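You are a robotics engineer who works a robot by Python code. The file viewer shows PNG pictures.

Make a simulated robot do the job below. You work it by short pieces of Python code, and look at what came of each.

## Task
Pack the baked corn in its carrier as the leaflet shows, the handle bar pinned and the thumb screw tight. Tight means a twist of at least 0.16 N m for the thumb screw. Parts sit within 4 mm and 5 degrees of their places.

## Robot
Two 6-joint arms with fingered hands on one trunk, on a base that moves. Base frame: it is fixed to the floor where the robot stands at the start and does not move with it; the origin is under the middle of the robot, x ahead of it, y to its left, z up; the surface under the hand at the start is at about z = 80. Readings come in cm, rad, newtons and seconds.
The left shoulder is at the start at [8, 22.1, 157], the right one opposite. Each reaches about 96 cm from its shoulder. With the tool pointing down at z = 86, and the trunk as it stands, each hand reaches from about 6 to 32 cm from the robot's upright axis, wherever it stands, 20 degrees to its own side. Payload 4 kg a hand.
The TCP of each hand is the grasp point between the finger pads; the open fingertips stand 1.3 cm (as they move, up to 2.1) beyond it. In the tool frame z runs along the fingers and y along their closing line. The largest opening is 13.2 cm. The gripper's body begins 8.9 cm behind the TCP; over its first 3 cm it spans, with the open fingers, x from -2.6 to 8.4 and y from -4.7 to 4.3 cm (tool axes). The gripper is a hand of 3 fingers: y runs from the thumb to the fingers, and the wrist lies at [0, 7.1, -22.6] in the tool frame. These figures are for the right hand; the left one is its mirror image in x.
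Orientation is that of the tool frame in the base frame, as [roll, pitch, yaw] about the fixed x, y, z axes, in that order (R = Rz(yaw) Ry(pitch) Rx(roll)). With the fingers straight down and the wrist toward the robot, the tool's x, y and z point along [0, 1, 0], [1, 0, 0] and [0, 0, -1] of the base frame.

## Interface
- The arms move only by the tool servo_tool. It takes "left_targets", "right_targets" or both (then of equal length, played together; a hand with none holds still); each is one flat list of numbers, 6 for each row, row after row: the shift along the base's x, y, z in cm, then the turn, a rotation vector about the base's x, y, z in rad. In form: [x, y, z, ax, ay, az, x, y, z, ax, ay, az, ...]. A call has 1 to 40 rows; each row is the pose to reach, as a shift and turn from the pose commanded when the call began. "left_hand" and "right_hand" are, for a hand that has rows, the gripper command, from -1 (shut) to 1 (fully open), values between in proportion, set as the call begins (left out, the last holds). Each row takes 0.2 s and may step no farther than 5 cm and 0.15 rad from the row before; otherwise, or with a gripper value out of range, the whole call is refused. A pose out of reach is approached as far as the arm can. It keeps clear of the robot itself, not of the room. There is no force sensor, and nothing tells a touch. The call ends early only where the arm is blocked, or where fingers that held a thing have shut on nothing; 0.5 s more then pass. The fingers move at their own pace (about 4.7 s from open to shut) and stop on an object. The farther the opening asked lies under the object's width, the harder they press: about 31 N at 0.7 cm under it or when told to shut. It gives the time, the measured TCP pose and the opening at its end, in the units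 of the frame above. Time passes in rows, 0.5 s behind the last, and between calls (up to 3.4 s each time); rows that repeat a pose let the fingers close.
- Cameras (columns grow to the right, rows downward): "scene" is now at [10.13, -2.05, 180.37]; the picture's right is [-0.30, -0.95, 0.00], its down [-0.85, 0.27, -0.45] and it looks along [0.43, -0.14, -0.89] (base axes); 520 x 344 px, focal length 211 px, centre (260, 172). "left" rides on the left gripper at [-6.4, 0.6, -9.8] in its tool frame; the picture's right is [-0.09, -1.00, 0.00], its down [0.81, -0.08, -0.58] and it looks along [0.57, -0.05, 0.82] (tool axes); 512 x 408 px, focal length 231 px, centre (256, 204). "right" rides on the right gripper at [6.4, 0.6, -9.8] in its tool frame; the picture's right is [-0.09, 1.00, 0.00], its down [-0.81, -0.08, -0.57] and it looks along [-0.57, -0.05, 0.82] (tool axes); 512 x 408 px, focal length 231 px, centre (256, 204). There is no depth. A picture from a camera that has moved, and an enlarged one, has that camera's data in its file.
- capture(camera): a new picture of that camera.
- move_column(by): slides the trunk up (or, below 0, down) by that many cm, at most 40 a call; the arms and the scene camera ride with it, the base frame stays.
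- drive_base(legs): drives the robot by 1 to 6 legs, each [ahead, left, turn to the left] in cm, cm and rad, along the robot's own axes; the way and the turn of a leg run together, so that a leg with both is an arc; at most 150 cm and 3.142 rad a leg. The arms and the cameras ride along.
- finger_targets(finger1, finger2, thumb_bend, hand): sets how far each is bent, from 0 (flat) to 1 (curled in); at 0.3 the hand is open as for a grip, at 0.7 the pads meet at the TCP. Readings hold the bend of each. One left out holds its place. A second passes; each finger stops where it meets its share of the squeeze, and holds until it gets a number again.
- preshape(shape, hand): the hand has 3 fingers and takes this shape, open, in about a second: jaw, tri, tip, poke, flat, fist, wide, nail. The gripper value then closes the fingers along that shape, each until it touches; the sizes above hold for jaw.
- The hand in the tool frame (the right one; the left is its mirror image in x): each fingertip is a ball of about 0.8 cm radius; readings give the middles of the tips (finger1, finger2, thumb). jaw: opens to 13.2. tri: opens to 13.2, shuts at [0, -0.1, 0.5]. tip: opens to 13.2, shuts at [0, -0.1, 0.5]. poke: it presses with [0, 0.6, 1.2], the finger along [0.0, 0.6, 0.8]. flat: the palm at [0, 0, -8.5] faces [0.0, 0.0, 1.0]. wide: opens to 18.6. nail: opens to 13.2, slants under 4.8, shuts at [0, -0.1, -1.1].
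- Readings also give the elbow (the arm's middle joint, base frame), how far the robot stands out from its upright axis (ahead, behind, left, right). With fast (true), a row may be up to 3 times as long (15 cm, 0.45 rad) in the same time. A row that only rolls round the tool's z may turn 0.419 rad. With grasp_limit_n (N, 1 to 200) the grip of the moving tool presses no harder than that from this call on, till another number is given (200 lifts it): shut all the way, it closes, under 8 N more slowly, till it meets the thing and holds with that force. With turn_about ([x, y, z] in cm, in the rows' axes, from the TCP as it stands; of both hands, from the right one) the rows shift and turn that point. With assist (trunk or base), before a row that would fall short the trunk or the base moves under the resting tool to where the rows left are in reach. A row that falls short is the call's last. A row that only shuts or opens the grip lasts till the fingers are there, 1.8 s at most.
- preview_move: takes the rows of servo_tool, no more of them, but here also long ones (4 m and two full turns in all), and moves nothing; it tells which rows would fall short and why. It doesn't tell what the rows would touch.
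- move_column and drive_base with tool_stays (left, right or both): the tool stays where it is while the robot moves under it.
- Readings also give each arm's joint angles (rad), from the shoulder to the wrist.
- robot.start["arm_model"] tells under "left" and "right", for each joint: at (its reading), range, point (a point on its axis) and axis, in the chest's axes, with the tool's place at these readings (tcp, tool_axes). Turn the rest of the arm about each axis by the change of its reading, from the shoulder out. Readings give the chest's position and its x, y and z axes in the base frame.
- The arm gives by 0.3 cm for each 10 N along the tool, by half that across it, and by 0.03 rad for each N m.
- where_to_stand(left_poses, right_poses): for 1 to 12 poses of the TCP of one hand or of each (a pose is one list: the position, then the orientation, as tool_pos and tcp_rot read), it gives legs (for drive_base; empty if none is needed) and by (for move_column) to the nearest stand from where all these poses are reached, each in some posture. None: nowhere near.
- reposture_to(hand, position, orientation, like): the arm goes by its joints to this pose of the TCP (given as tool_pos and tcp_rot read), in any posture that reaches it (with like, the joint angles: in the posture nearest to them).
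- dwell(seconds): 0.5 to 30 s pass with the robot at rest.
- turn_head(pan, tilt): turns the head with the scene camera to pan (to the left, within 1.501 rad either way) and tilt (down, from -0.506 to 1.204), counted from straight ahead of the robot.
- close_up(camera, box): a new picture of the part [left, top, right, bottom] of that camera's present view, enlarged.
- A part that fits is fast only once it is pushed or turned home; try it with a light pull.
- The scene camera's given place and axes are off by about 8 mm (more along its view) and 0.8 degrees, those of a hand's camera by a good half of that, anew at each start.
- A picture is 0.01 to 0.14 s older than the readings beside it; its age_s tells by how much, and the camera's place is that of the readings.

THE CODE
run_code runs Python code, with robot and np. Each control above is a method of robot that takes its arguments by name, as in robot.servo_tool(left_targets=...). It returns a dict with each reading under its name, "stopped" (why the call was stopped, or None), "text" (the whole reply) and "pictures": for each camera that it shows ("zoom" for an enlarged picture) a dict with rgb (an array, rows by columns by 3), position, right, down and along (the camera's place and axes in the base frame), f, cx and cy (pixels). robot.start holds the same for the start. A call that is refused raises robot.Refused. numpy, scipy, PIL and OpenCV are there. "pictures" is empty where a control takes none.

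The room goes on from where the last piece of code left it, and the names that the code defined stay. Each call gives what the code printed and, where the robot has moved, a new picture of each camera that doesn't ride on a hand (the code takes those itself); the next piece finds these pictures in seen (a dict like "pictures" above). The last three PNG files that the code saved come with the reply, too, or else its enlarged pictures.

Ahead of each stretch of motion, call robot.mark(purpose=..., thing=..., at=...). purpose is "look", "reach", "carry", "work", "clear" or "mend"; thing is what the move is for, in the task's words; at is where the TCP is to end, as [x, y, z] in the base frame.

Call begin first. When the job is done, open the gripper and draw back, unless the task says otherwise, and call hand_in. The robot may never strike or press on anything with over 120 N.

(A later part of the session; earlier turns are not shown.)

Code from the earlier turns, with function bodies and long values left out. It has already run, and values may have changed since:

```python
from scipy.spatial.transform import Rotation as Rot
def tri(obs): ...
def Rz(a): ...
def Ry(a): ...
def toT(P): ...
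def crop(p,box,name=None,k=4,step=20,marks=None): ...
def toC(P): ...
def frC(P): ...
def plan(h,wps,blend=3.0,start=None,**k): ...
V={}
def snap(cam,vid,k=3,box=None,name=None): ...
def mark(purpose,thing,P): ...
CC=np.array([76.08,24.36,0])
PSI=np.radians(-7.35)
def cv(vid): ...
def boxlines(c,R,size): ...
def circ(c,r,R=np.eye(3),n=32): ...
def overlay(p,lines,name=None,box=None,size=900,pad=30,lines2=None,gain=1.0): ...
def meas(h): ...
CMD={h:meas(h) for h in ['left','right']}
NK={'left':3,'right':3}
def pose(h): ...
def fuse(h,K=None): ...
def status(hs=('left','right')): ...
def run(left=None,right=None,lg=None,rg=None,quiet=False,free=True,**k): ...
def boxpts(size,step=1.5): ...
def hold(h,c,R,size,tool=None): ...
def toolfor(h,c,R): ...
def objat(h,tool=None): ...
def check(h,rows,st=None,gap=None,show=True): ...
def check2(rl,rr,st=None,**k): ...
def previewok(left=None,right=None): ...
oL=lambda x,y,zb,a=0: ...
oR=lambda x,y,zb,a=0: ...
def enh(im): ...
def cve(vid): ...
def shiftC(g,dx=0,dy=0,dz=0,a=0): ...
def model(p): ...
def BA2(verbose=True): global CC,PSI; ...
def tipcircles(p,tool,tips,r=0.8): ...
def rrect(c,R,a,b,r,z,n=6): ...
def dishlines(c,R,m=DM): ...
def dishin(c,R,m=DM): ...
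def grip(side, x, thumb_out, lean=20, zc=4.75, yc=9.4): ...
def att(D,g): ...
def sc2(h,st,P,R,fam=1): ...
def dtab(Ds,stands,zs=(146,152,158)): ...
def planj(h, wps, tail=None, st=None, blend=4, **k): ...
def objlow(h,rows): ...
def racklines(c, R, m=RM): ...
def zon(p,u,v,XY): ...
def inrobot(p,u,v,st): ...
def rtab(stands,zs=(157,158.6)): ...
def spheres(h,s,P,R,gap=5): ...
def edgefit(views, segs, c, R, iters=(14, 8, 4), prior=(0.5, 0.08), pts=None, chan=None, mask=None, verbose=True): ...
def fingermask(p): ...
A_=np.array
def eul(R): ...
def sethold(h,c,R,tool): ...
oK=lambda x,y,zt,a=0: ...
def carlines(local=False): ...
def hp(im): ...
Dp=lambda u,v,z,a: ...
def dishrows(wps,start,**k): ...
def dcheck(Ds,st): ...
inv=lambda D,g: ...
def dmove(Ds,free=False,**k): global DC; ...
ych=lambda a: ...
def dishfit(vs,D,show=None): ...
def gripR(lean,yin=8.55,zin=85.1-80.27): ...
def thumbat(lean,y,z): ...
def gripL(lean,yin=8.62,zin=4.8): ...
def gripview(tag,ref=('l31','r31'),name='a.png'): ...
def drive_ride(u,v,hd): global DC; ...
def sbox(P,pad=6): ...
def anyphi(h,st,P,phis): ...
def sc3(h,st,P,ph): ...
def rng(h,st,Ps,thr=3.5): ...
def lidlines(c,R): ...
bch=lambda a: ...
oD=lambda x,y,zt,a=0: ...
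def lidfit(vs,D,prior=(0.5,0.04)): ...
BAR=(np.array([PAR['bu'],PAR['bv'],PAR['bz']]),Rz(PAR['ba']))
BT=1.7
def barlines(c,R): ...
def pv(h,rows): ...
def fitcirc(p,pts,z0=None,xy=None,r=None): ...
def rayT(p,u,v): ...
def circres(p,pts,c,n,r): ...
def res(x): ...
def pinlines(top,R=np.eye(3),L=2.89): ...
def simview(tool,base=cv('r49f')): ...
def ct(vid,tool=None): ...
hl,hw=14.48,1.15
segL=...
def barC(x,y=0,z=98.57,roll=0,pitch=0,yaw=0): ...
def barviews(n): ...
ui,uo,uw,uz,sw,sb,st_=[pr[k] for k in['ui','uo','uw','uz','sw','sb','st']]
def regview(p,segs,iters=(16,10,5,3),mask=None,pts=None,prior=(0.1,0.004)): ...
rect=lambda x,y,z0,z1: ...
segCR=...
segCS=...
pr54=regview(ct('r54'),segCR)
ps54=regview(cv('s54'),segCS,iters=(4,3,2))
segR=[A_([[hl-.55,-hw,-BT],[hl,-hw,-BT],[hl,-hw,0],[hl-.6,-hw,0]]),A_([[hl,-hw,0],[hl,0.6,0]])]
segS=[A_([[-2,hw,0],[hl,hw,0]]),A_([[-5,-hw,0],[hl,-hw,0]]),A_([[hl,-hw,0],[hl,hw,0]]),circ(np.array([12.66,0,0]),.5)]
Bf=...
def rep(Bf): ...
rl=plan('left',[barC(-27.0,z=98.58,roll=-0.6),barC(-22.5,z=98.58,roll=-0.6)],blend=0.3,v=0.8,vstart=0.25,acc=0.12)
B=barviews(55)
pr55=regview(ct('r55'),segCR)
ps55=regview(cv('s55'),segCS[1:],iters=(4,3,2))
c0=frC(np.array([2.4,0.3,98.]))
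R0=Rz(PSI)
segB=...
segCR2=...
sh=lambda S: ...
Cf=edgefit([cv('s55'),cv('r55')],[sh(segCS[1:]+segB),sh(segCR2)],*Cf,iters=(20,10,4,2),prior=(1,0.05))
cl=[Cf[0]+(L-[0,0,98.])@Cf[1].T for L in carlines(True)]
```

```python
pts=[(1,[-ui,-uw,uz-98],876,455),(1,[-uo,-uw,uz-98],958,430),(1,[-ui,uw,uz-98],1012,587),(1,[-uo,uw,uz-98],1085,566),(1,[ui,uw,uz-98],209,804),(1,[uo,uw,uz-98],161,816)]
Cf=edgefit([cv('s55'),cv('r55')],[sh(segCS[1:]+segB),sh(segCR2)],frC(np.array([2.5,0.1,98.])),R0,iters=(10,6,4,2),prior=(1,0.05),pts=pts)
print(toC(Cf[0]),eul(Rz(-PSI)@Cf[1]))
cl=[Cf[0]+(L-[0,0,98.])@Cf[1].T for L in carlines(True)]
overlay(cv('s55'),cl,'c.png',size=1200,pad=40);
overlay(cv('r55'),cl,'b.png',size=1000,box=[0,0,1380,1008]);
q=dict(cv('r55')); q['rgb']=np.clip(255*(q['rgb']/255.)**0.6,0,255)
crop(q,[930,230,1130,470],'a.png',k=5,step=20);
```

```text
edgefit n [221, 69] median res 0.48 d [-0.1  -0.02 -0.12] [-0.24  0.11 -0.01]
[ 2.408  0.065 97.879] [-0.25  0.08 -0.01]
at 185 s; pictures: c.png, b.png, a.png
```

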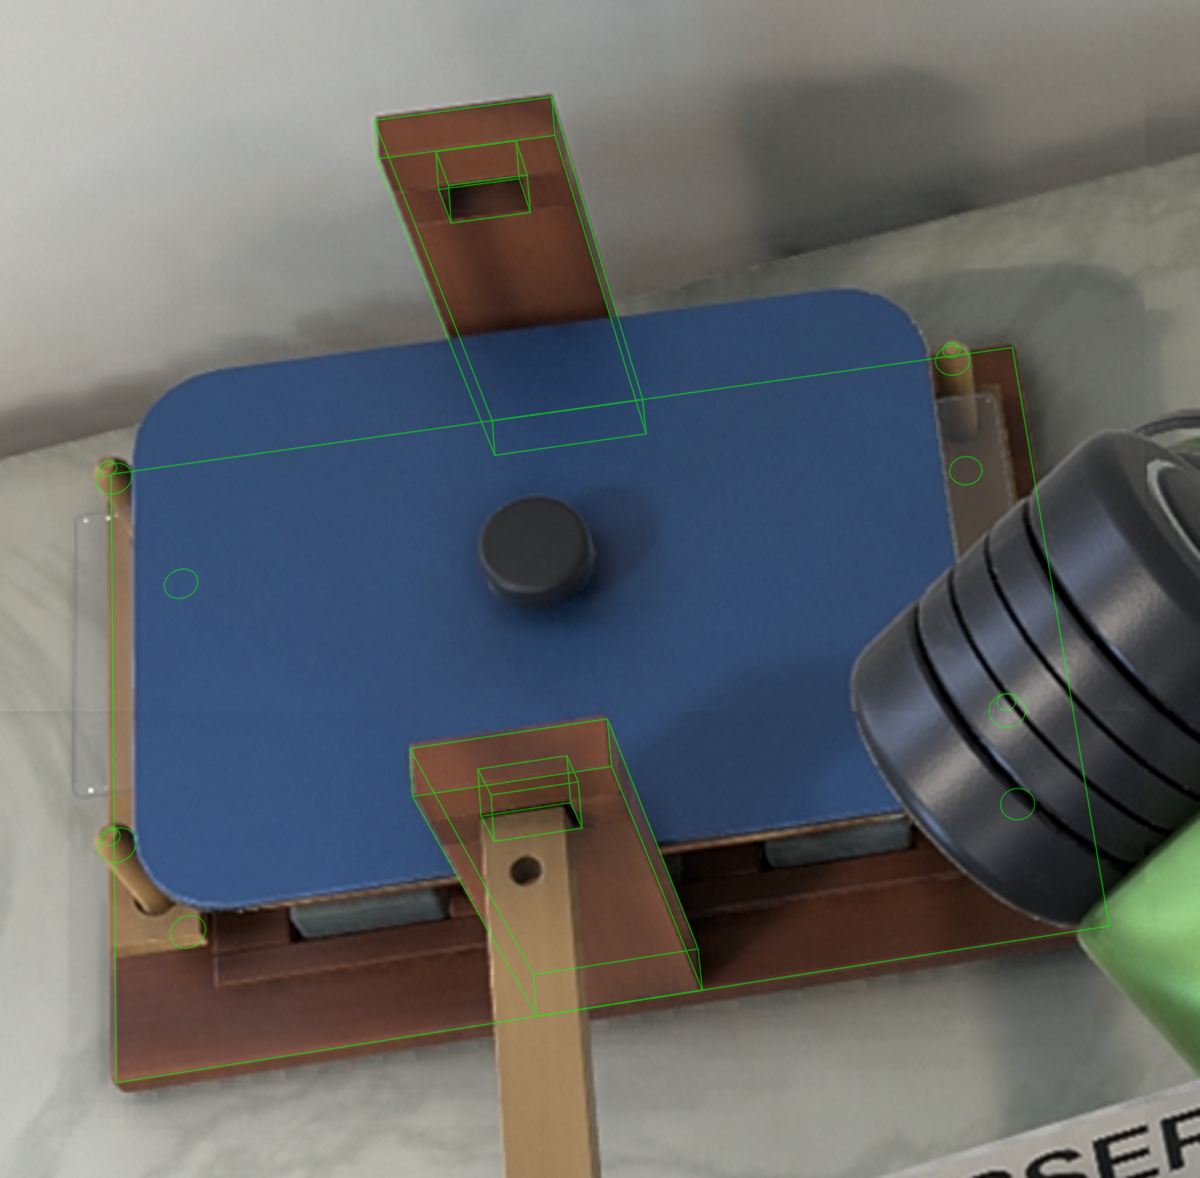

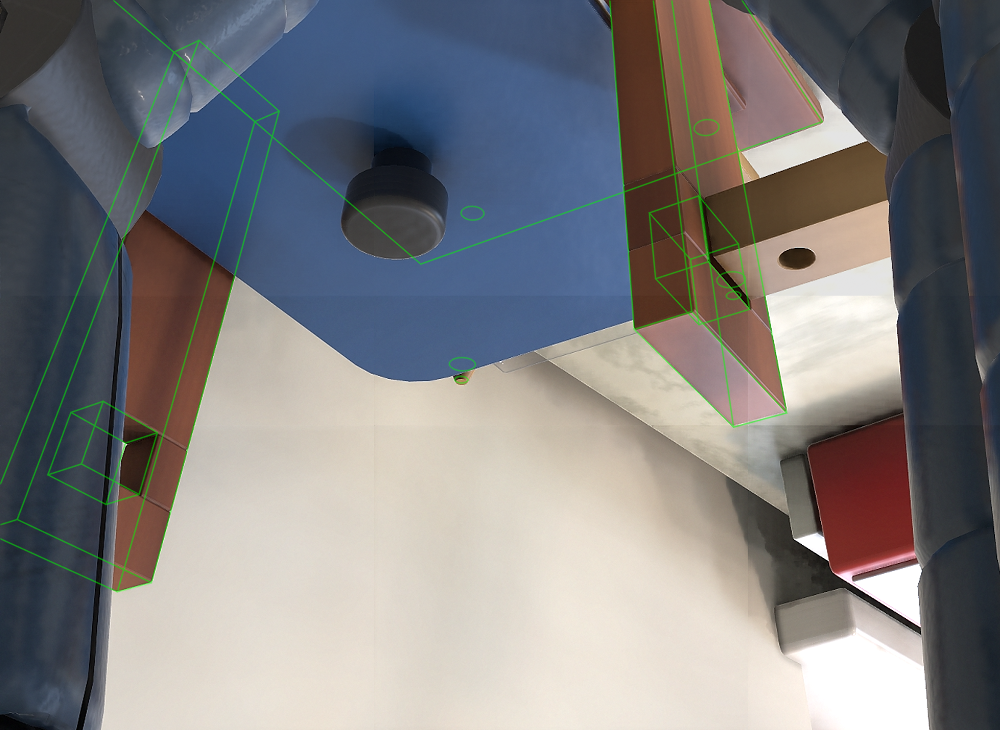

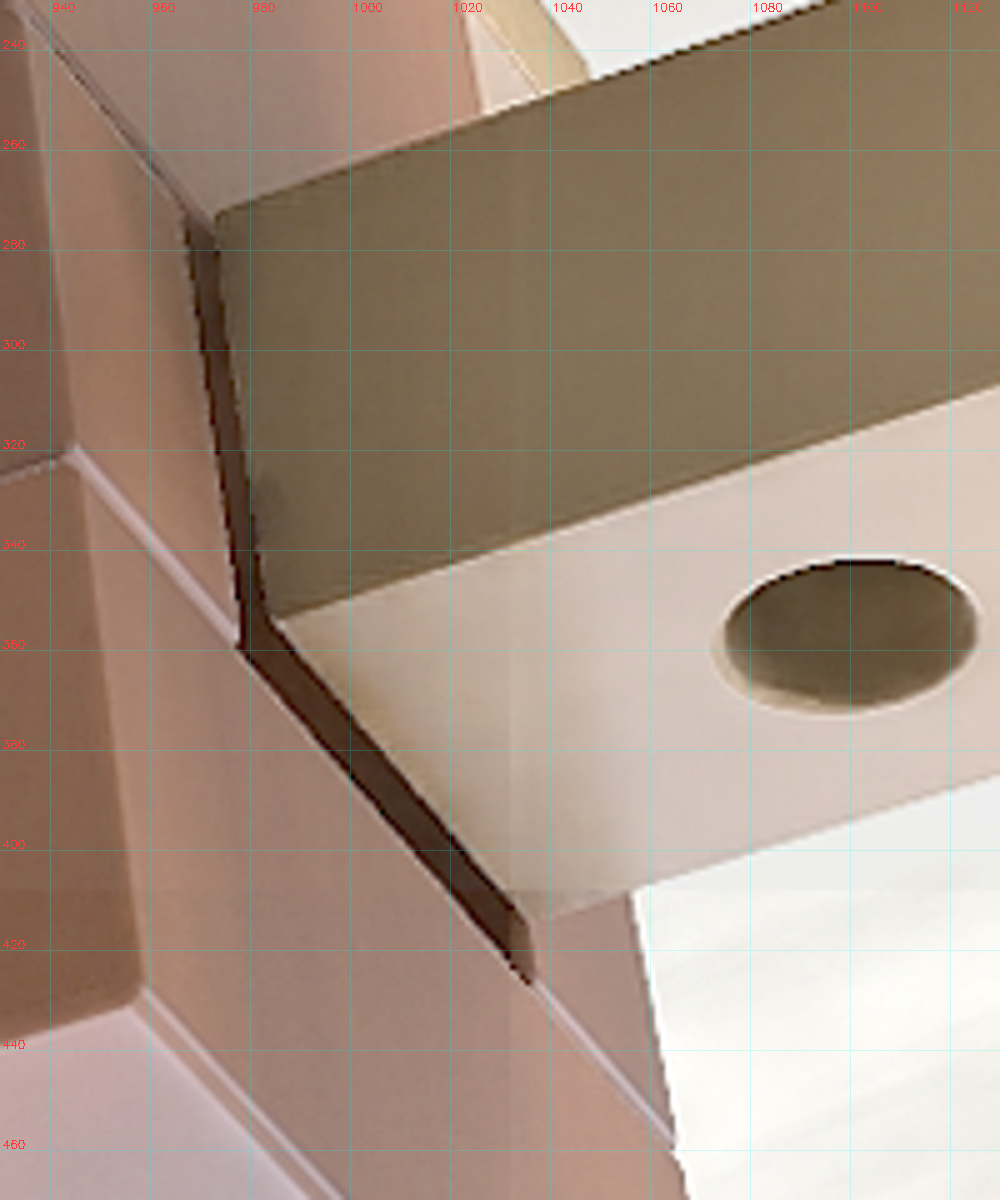

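```python
CC0=CC.copy(); PSI0=PSI
g=shiftC(pose('left'),dx=-1.7)
CC=frC(np.array([2.44,0.05,0.]))
rl=plan('left',[g],v=0.6,vstart=0.4)
mark('mend','handle bar',g[0])
r=run(left=rl)
fuse('right')
def barviews(n):
    B=objat('left',pose('left'))
    snap('left','l%d'%n,k=3); snap('scene','s%d'%n,k=6,box=[170,125,260,270]); snap('right','r%d'%n,k=6,box=[130,240,360,408])
    return B
B=barviews(56)
pr_=regview(ct('r56'),segCR2,iters=(20,12,6,3)); ps_=regview(cv('s56'),segCS[1:]+segB,iters=(5,3,2))
overlay(pr_,barlines(*B),'b.png',size=1000,box=[750,50,1330,650],lines2=carlines());
overlay(ps_,barlines(*B),'c.png',size=1000,box=[170,300,370,500],lines2=carlines());
q=dict(pr_); q['rgb']=np.clip(255*(q['rgb']/255.)**0.6,0,255)
crop(q,[930,230,1130,470],'a.png',k=5,step=20);
```

```text
t 186.1 stopped None stand [ 19.9   20.06  -0.01 156.54]
  left [40.65 29.22 97.99] [262.01  -2.75  -3.36] err [0.02 0.05 0.17] [-0.23  0.04  0.13] open 2.16 q [-0.54 -0.67  0.    2.23  0.59 -1.29  1.87]
edgefit n [72] median res 0.07 d [-0.14  0.07 -0.16] [-0.17  0.08  0.23]
edgefit n [218] median res 0.25 d [ 0.02  0.01 -0.05] [-0.04  0.05 -0.11]
at 186 s; pictures: scene, b.png, c.png, a.png
```

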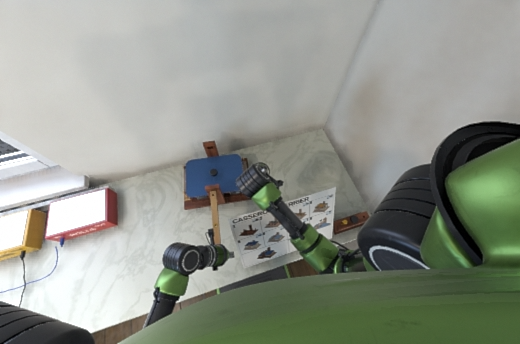

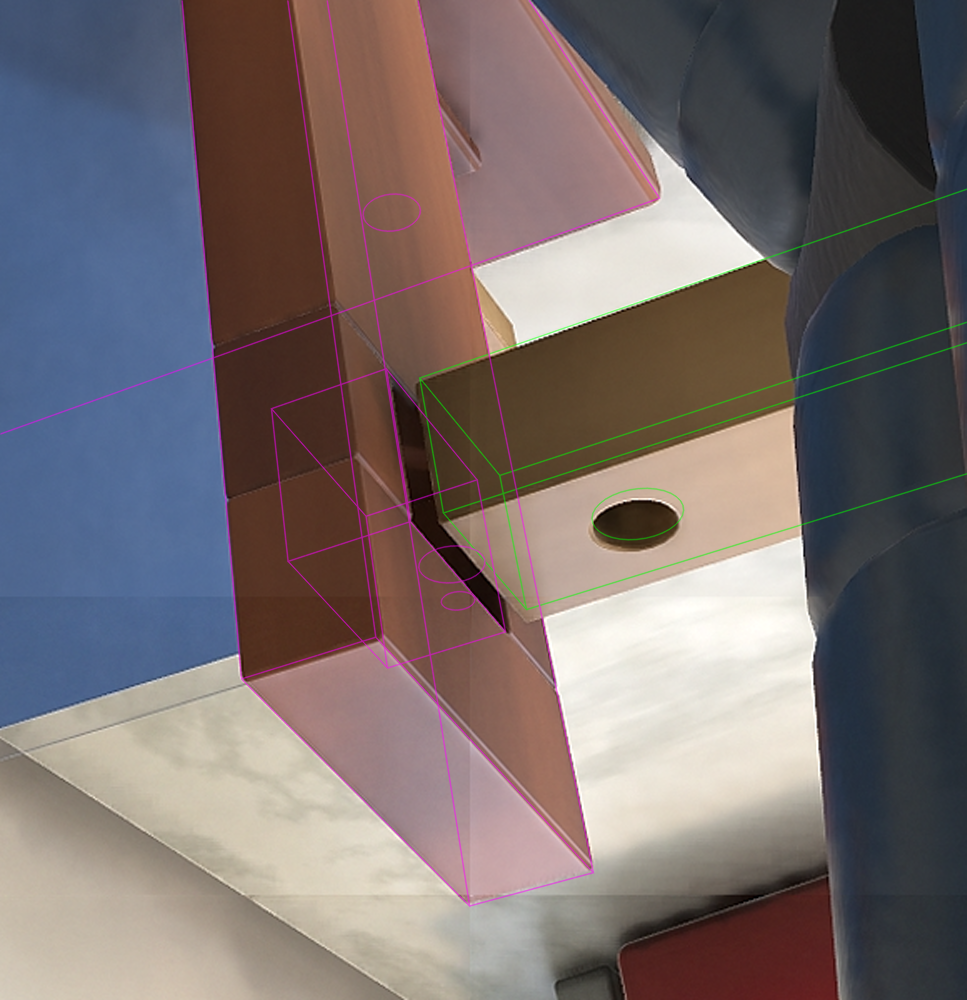

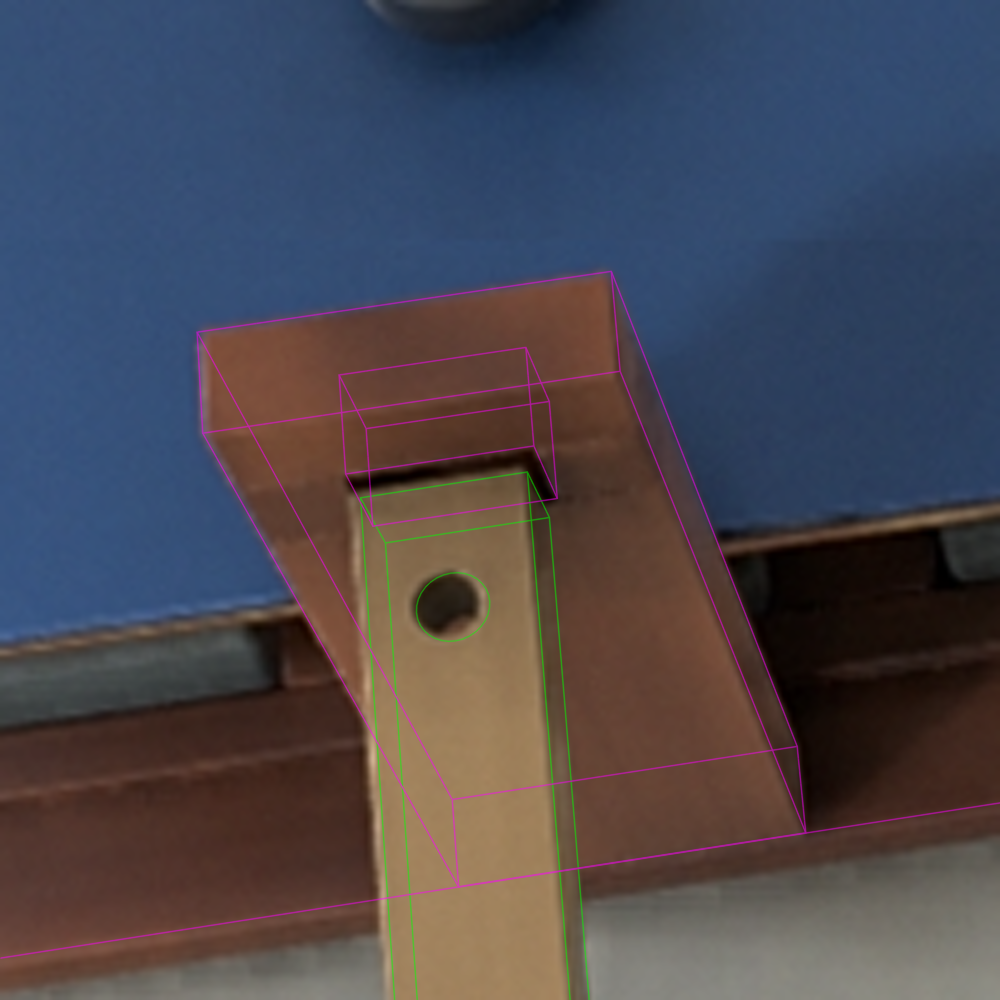

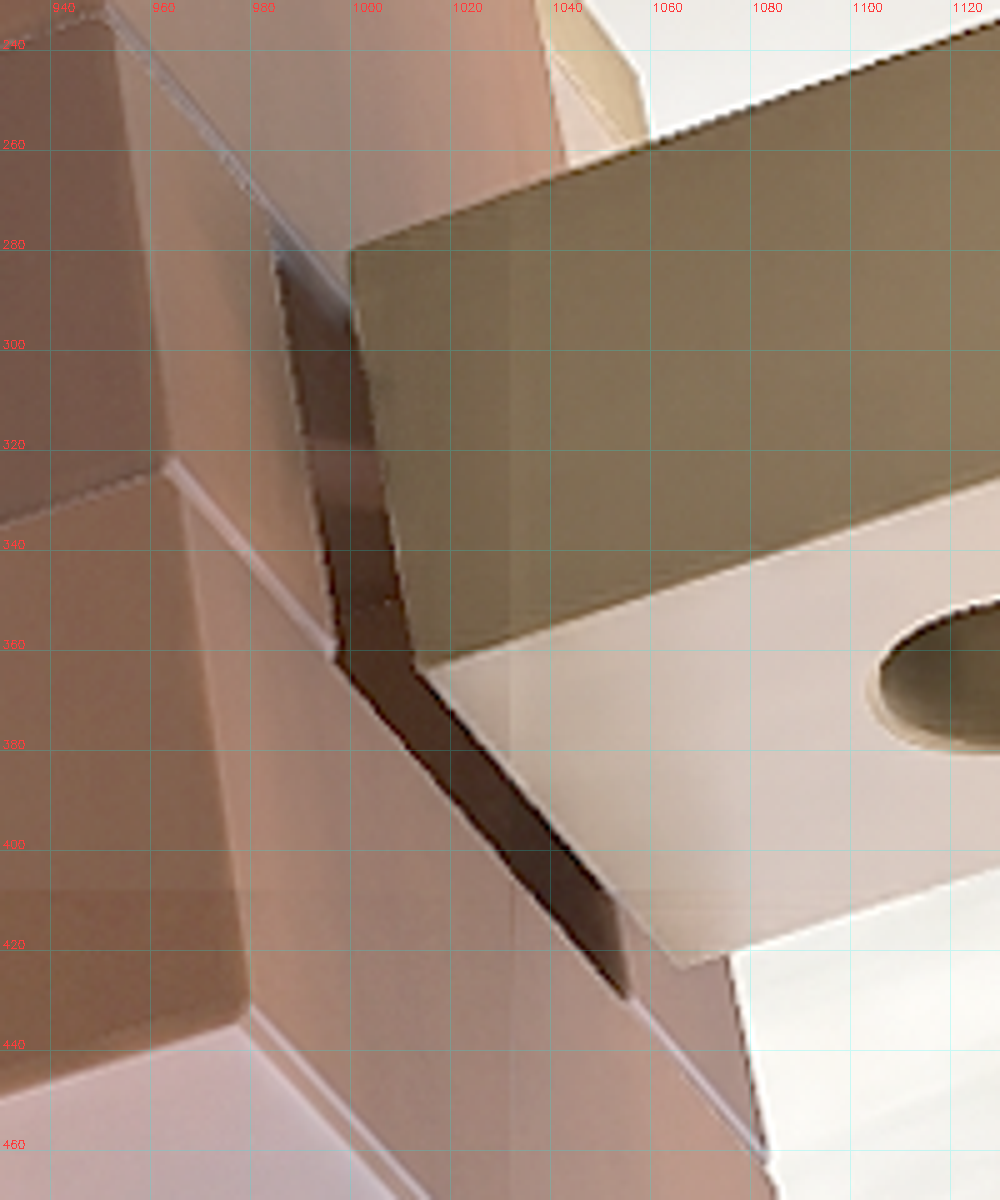

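```python
def triC(*obs):
    X,e=tri(obs); return toC(toT(X)).round(3),np.round(e,3)
def onx(p,u,v,x):
    o,d=rayT(p,u,v); o=toC(o); d=d@Rz(PSI); return (o+d*(x-o[0])/d[0]).round(3)
def ony(p,u,v,y):
    o,d=rayT(p,u,v); o=toC(o); d=d@Rz(PSI); return (o+d*(y-o[1])/d[1]).round(3)
print('bar TL',triC((pr_,1066,424),(ps_,240,399.4)),'TR',triC((pr_,1013.5,364.3),(ps_,275.1,394)))
print('slot TL',triC((pr_,1055.5,430),(ps_,239,395.5)),'TR',triC((pr_,996.5,361.5),(ps_,276.8,389.7)))
print('bar BR',ony(pr_,999.5,279.5,-1.12),'slot BR',ony(pr_,984,273.5,-1.295))
crop(ps_,[225,375,295,435],'a.png',k=14,step=5);
```

```text
bar TL (array([-12.118,   1.26 ,  98.678]), array([0.032, 0.032])) TR (array([-12.119,  -1.159,  98.722]), array([0.038, 0.038]))
slot TL (array([-11.855,   1.305,  98.713]), array([0.011, 0.011])) TR (array([-11.822,  -1.29 ,  98.66 ]), array([0.008, 0.008]))
bar BR [-12.076  -1.12   96.925] slot BR [-11.845  -1.295  96.813]
at 186 s; pictures: a.png
```

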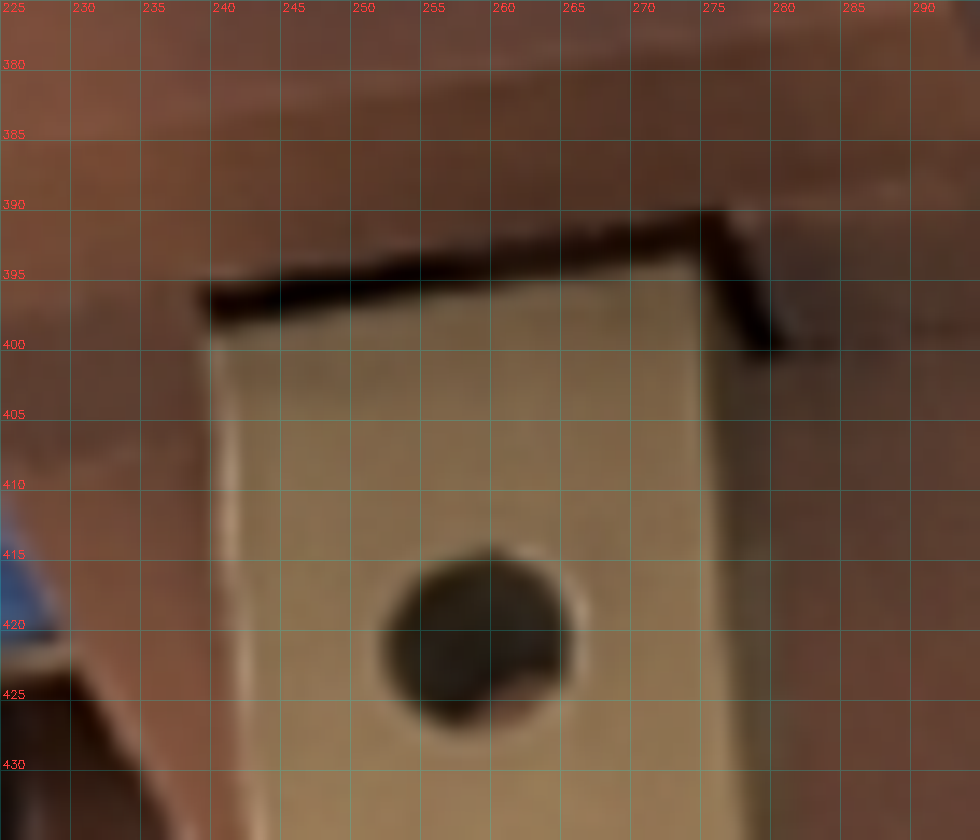

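```python
hw=1.2; BT=1.8; hl=14.5
def barlines(c,R): return boxlines(c+R@[0,0,-BT/2],R,(2*hl,2*hw,BT))+[circ(c+R@[x,0,0],r,R) for x,r in[(-12.66,.5),(12.66,.5),(0,.45)]]
segL=[A_([[-hl,hw,0],[-3,hw,0]]),A_([[-hl,-hw,0],[-3,-hw,0]]),A_([[-hl,-hw,0],[-hl,hw,0]])]
segR=[A_([[hl-3.5,-hw,-BT],[hl,-hw,-BT],[hl,-hw,0],[hl-3.5,-hw,0]]),A_([[hl,-hw,0],[hl,hw,0],[hl-3,hw,0]])]
segS=[A_([[-2,hw,0],[hl,hw,0]]),A_([[-5,-hw,0],[hl,-hw,0]]),A_([[-5,-hw,-BT],[hl-6,-hw,-BT]]),A_([[hl,-hw,0],[hl,hw,0]]),circ(np.array([12.66,0,0]),.5)]
Bf=edgefit([ct('l56'),ps_,pr_],[segL,segS,segR],B[0]+[0,0,.1],B[1],iters=(8,4,2),pts=[(2,[hl,-hw,-BT],999.5,279.5),(2,[hl,-hw,0],1013.5,364.3),(2,[hl,hw,0],1066,424)])
rep(Bf); rep(B)
rep(edgefit([ps_,pr_],[segS,segR],*Bf,iters=(3,2)))
rep(edgefit([ct('l56')],[segL],*Bf,iters=(5,2)))
B0=edgefit([ct('l51')],[segL],*BAR,iters=(10,4,3),prior=(3,0.3)); print(B0[0],eul(B0[1]))
overlay(pr_,barlines(*Bf),'b.png',size=1100,box=[930,230,1130,470],lines2=carlines(),gain=1.5);
overlay(ct('l56'),barlines(*Bf),'a.png',size=1000,box=[500,300,1000,800]);
```

```text
edgefit n [45, 158, 32] median res 0.38 d [ 0.06  0.06 -0.17] [-0.44 -0.58  0.02]
centre [-26.585   0.042  98.557] eul [-1.03 -0.63  0.05] tip [-12.086   0.056  98.716] grip [-38.185   0.031  98.43 ]
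centre [-26.638  -0.029  98.623] eul [-0.66  0.    0.03] tip [-12.138  -0.02   98.622] grip [-38.238  -0.036  98.623]
edgefit n [157, 32] median res 0.12 d [ 0.   -0.04  0.02] [0.11 0.13 0.26]
centre [-26.578   0.005  98.579] eul [-0.94 -0.48  0.32] tip [-12.079   0.085  98.7  ] grip [-38.177  -0.06   98.482]
edgefit n [45] median res 0.10 d [ 0.    0.01 -0.01] [0.01 0.03 0.06]
centre [-26.586   0.054  98.552] eul [-1.03 -0.59  0.12] tip [-12.086   0.084  98.702] grip [-38.185   0.031  98.432]
edgefit n [50] median res 0.36 d [-0.06 -0.04 -0.43] [ 0.45  1.7  -0.15]
[67.45  46.572 81.548] [0.47 1.69 0.49]
at 186 s; pictures: b.png, a.png
```

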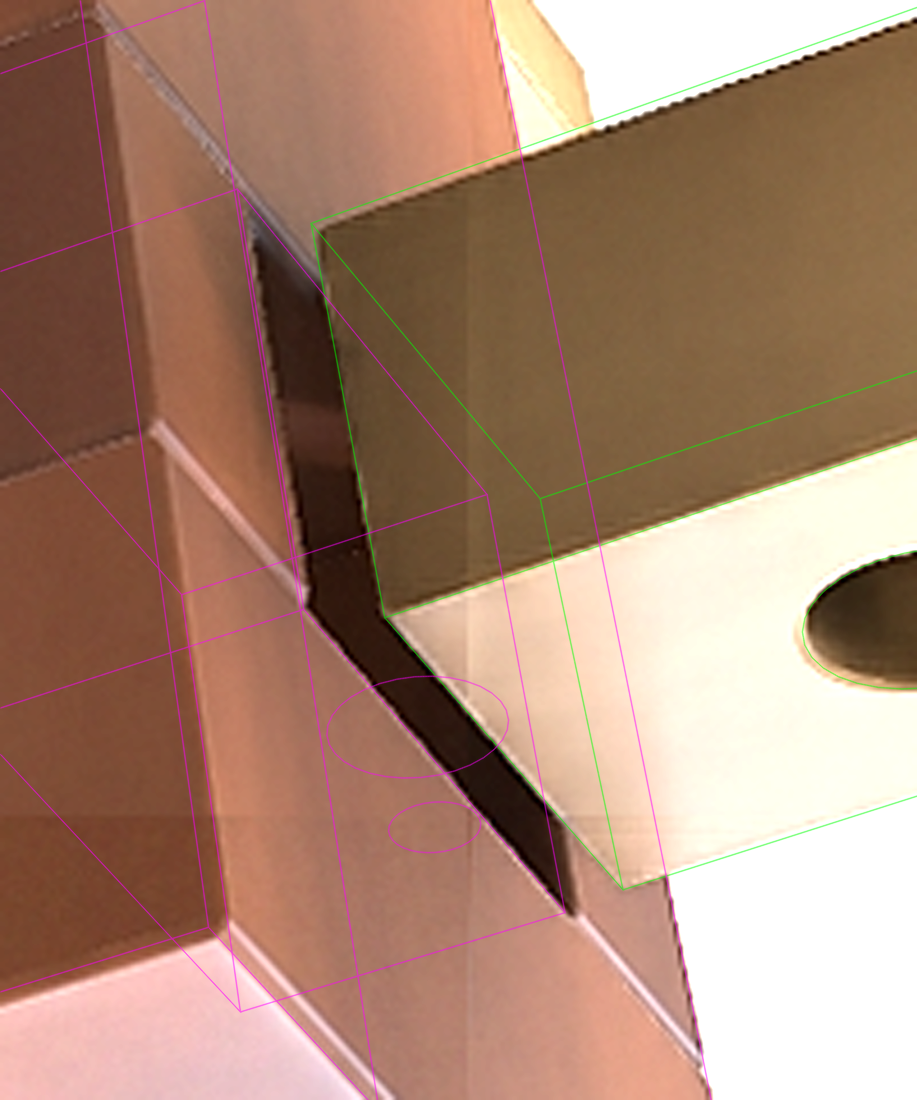

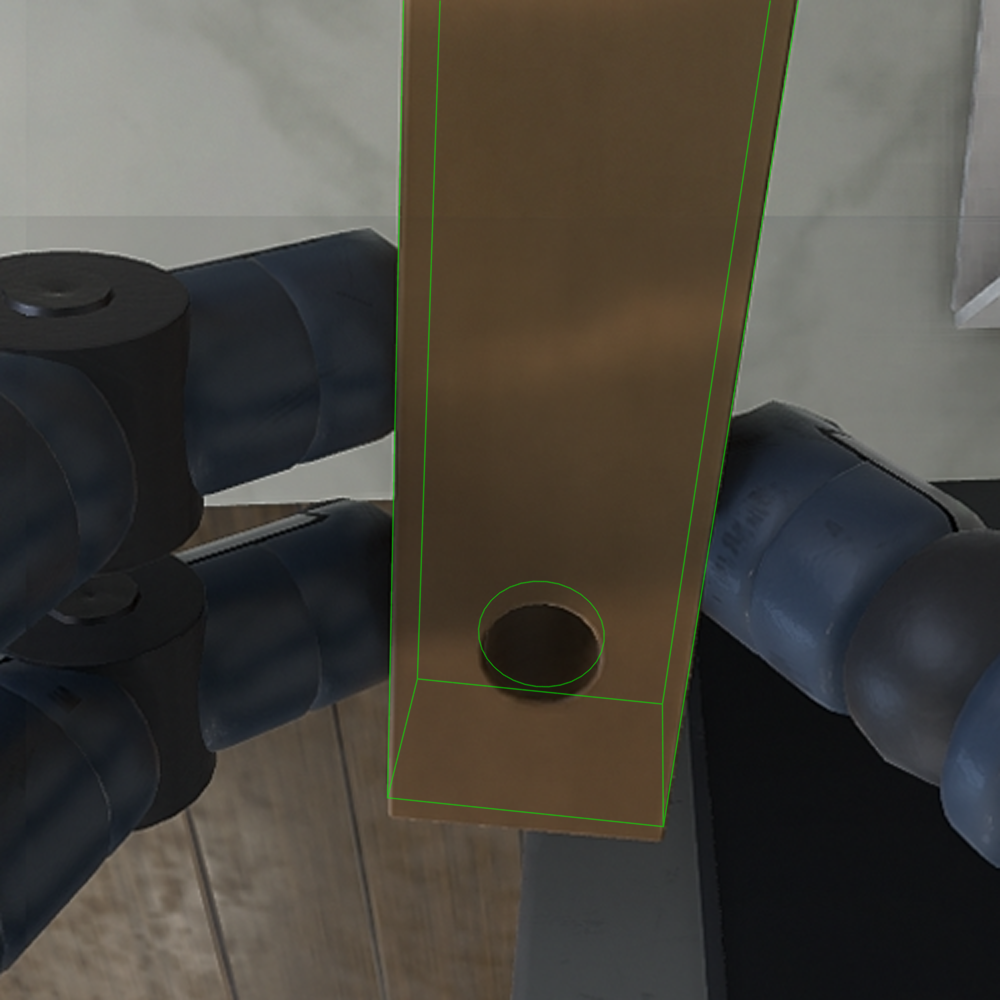

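```python
hw=1.175; BT=1.76; hl=14.49
def mkseg():
    global segL,segR,segS
    segL=[A_([[-hl,hw,0],[-3,hw,0]]),A_([[-hl,-hw,0],[-3,-hw,0]]),A_([[-hl,-hw,0],[-hl,hw,0]]),circ(np.array([-12.66,0,0]),.5)]
    segR=[A_([[hl-3.5,-hw,-BT],[hl,-hw,-BT],[hl,-hw,0],[hl-3.5,-hw,0]]),A_([[hl,-hw,0],[hl,hw,0],[hl-3,hw,0]])]
    segS=[A_([[-2,hw,0],[hl,hw,0]]),A_([[-5,-hw,0],[hl,-hw,0]]),A_([[-5,-hw,-BT],[hl-6,-hw,-BT]]),A_([[hl,-hw,0],[hl,hw,0]]),circ(np.array([12.66,0,0]),.5)]
mkseg()
Bf=edgefit([ct('l56'),ps_,pr_],[segL,segS,segR],*Bf,iters=(14,8,4,2),pts=[(2,[hl,-hw,-BT],999.5,279.5),(2,[hl,-hw,0],1013.5,364.3),(2,[hl,hw,0],1066,424)]); rep(Bf)
Bf2=edgefit([ps_,pr_],[segS,segR],*Bf,iters=(4,3,2),prior=(0.3,0.01)); rep(Bf2)
sethold('left',*Bf2,pose('left'))
def tipmove(B,dx=0,dy=0,dz=0,roll=0,pitch=0,yaw=0):
    tip=B[0]+B[1]@[hl,0,-BT/2]; R=B[1]@Rot.from_euler('xyz',[roll,pitch,yaw],degrees=True).as_matrix()
    return toolfor('left',tip+Rz(PSI)@[dx,dy,dz]-R@[hl,0,-BT/2],R)
tp=toC(Bf2[0]+Bf2[1]@[hl,0,-BT/2]); print(tp); ZS=(sb+st_)/2
g=tipmove(Bf2,0.12,-tp[1],ZS-tp[2],roll=1.0)
mark('mend','handle bar',g[0])
r=run(left=plan('left',[g],n=2),free=False)
B=barviews(57)
pr_=regview(ct('r57'),segCR2,iters=(20,12,6,3)); ps_=regview(cv('s57'),segCS[1:]+segB,iters=(5,3,2))
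Bf2=edgefit([ps_,pr_],[segS,segR],*B,iters=(6,3,2),prior=(0.3,0.01)); rep(Bf2); print(toC(Bf2[0]+Bf2[1]@[hl,0,-BT/2])-[0,0,ZS])
overlay(pr_,barlines(*Bf2),'b.png',size=1100,box=[930,230,1130,470],lines2=carlines(),gain=1.5);
crop(ps_,[225,375,295,435],'a.png',k=12,step=5);
```

```text
edgefit n [74, 157, 31] median res 0.49 d [-0.01 -0.01  0.11] [ 0.18  0.42 -0.09]
centre [-26.59    0.027  98.67 ] eul [-0.9  -0.19 -0.03] tip [-12.1     0.018  98.717] grip [-38.19    0.034  98.632]
edgefit n [159, 32] median res 0.44 d [ 0.02 -0.05 -0.09] [ 0.35 -0.3   0.44]
centre [-26.562  -0.025  98.582] eul [-0.51 -0.44  0.4 ] tip [-12.073   0.077  98.693] grip [-38.162  -0.106  98.493]
[-12.066   0.069  97.813]
t 186.7 stopped None stand [ 19.9   20.07  -0.   156.54]
  left [40.63 29.   97.85] [262.01  -2.81  -4.27] err [-0.11 -0.09  0.08] [-0.27 -0.04  0.14] open 2.16 q [-0.57 -0.66  0.    2.23  0.56 -1.29  1.9 ]
edgefit n [71] median res 0.02 d [-0.12  0.04 -0.15] [-0.2   0.11  0.23]
edgefit n [221] median res 0.48 d [-0.01  0.    0.02] [-0.1   0.2  -0.04]
edgefit n [154, 32] median res 0.31 d [-0.07  0.1  -0.04] [0.08 0.11 0.03]
centre [-26.525  -0.022  98.448] eul [ 0.55 -0.32  0.43] tip [-12.036   0.087  98.528] grip [-38.125  -0.11   98.383]
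[-12.031   0.096  -0.072]
at 187 s; pictures: scene, b.png, a.png
```

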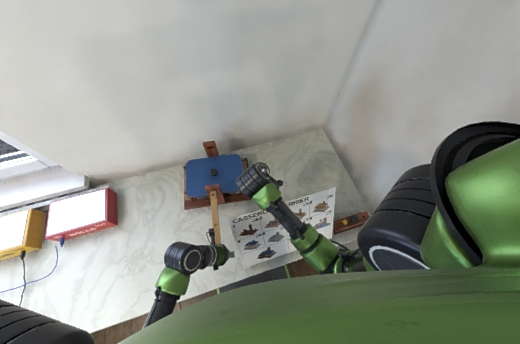

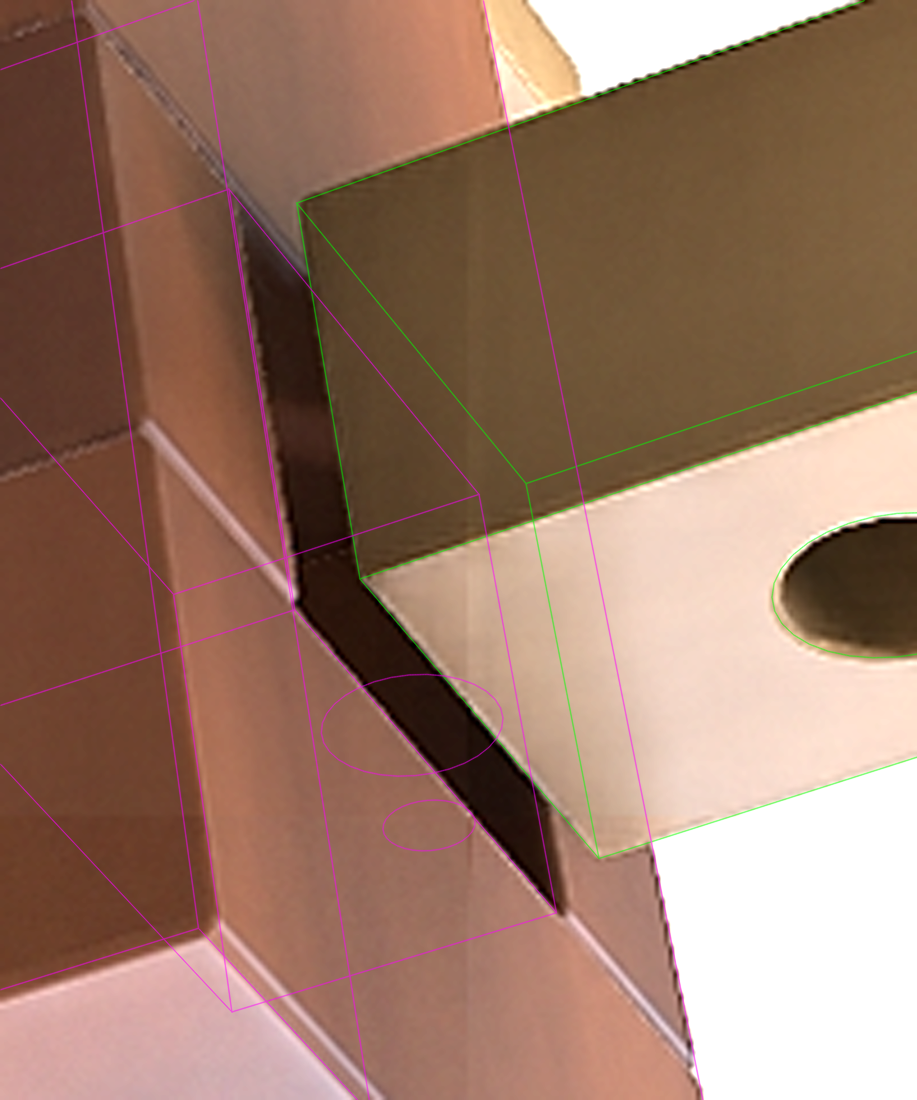

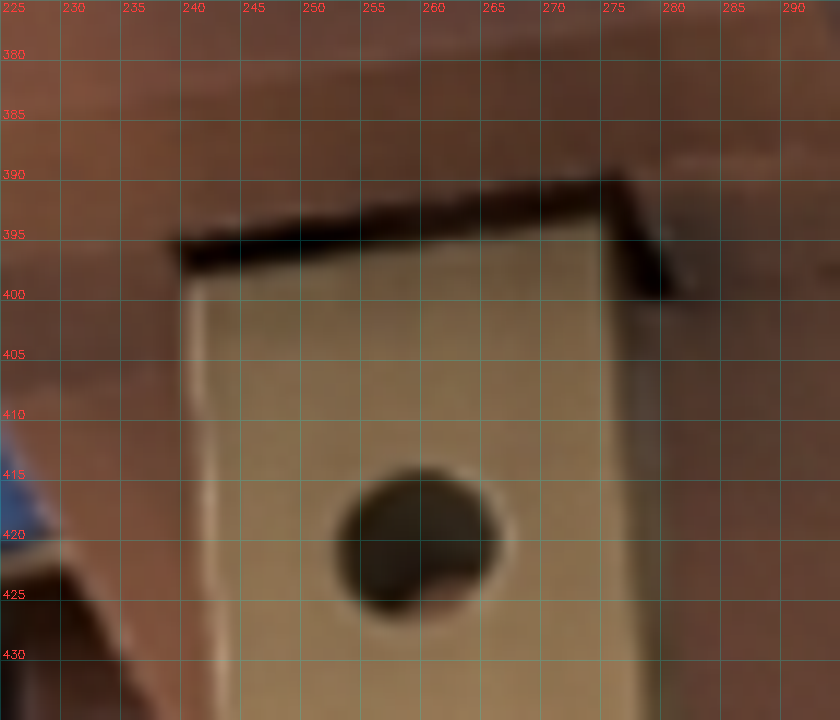

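```python
g0=shiftC(pose('left'),0.04,-0.06,0.055)
rl=[g0,shiftC(g0,0.12),shiftC(g0,0.35),shiftC(g0,0.65)]
mark('work','handle bar',barC(-3)[0])
r=run(left=rl,free=False)
B=barviews(58)
pr_=regview(ct('r58'),segCR2,iters=(20,12,6,3)); ps_=regview(cv('s58'),segCS[1:]+segB,iters=(5,3,2))
overlay(pr_,barlines(*B),'b.png',size=1100,box=[930,230,1130,470],lines2=carlines(),gain=1.5);
crop(ps_,[225,375,295,435],'a.png',k=12,step=5);
```

```text
t 188.2 stopped None stand [ 19.89  20.06  -0.   156.54]
  left [41.51 28.87 97.81] [261.95  -2.81  -4.39] err [ 0.09 -0.07 -0.02] [-0.16 -0.05  0.09] open 2.16 q [-0.56 -0.64  0.    2.22  0.56 -1.31  1.9 ]
edgefit n [71] median res 0.06 d [-0.11  0.06 -0.17] [-0.21  0.09  0.21]
edgefit n [221] median res 0.46 d [-0.04  0.    0.06] [-0.1   0.26 -0.04]
at 188 s; pictures: scene, b.png, a.png
```

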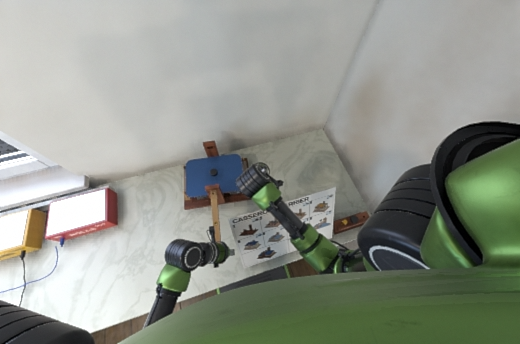

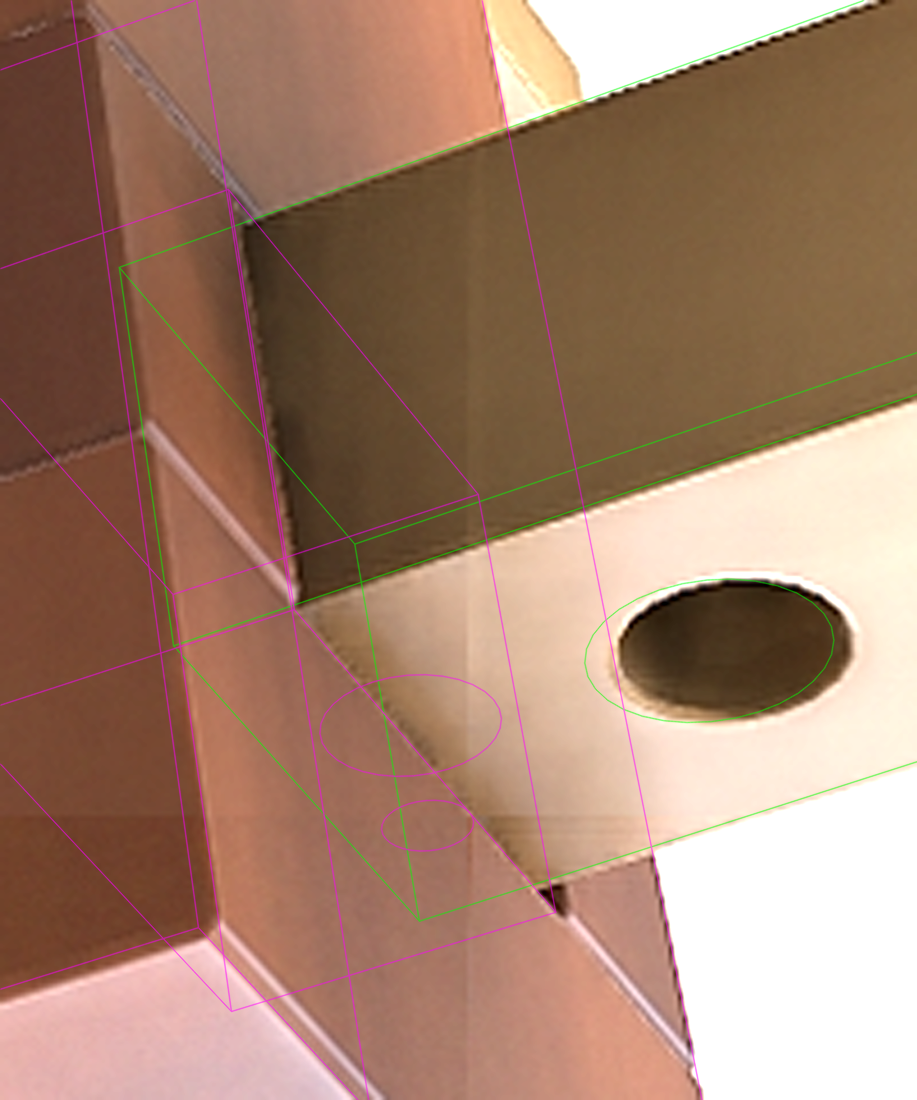

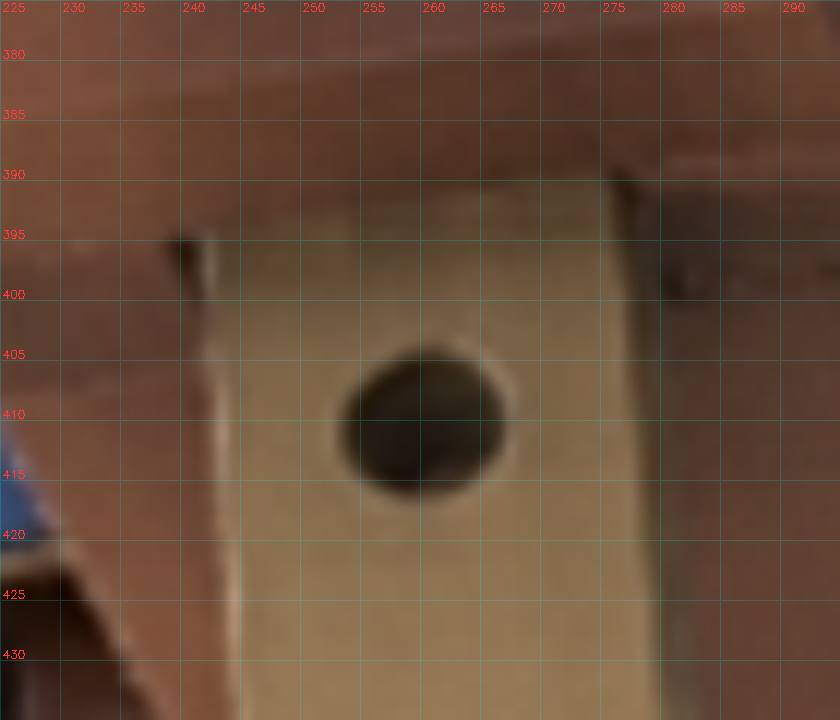

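```python
p=ct('l58'); P,R=pose('left')
def ontool(p,u,v,x,tool):
    P,R=tool; o,d=rayT(p,u,v); o=R.T@(o-P); d=R.T@d; return o+d*(x-o[0])/d[0]
for xx in(-0.9,-1.1): print([ontool(p,u*1.536,v*1.536,xx,(P,R)).round(2) for u,v in[(828,473),(902,505),(757,462)]])
kn=ontool(p,902*1.536,505*1.536,-1.0,(P,R))
leaf=[A_([[35.3,22,80.3],[50.8,22,106.8]])]
overlay(p,leaf,'a.png',size=1000,box=[0,0,1536,1224]);
overlay(ps_,[A_([P+R@kn,P+R@(kn*[-1,1,1])])],'b.png',size=1000,box=[150,600,450,870],lines2=leaf+[A_([P+R@[-1,-4.6,-9],P+R@[1,-4.6,-9],P+R@[1,-4.6,-12]])]);
```

```text
[array([-0.9 , -4.98, -4.52]), array([-0.9 , -5.73, -5.11]), array([-0.9 , -3.91, -4.36])]
[array([-1.1 , -4.73, -4.74]), array([-1.1 , -5.45, -5.3 ]), array([-1.1 , -3.72, -4.59])]
at 188 s; pictures: a.png, b.png
```

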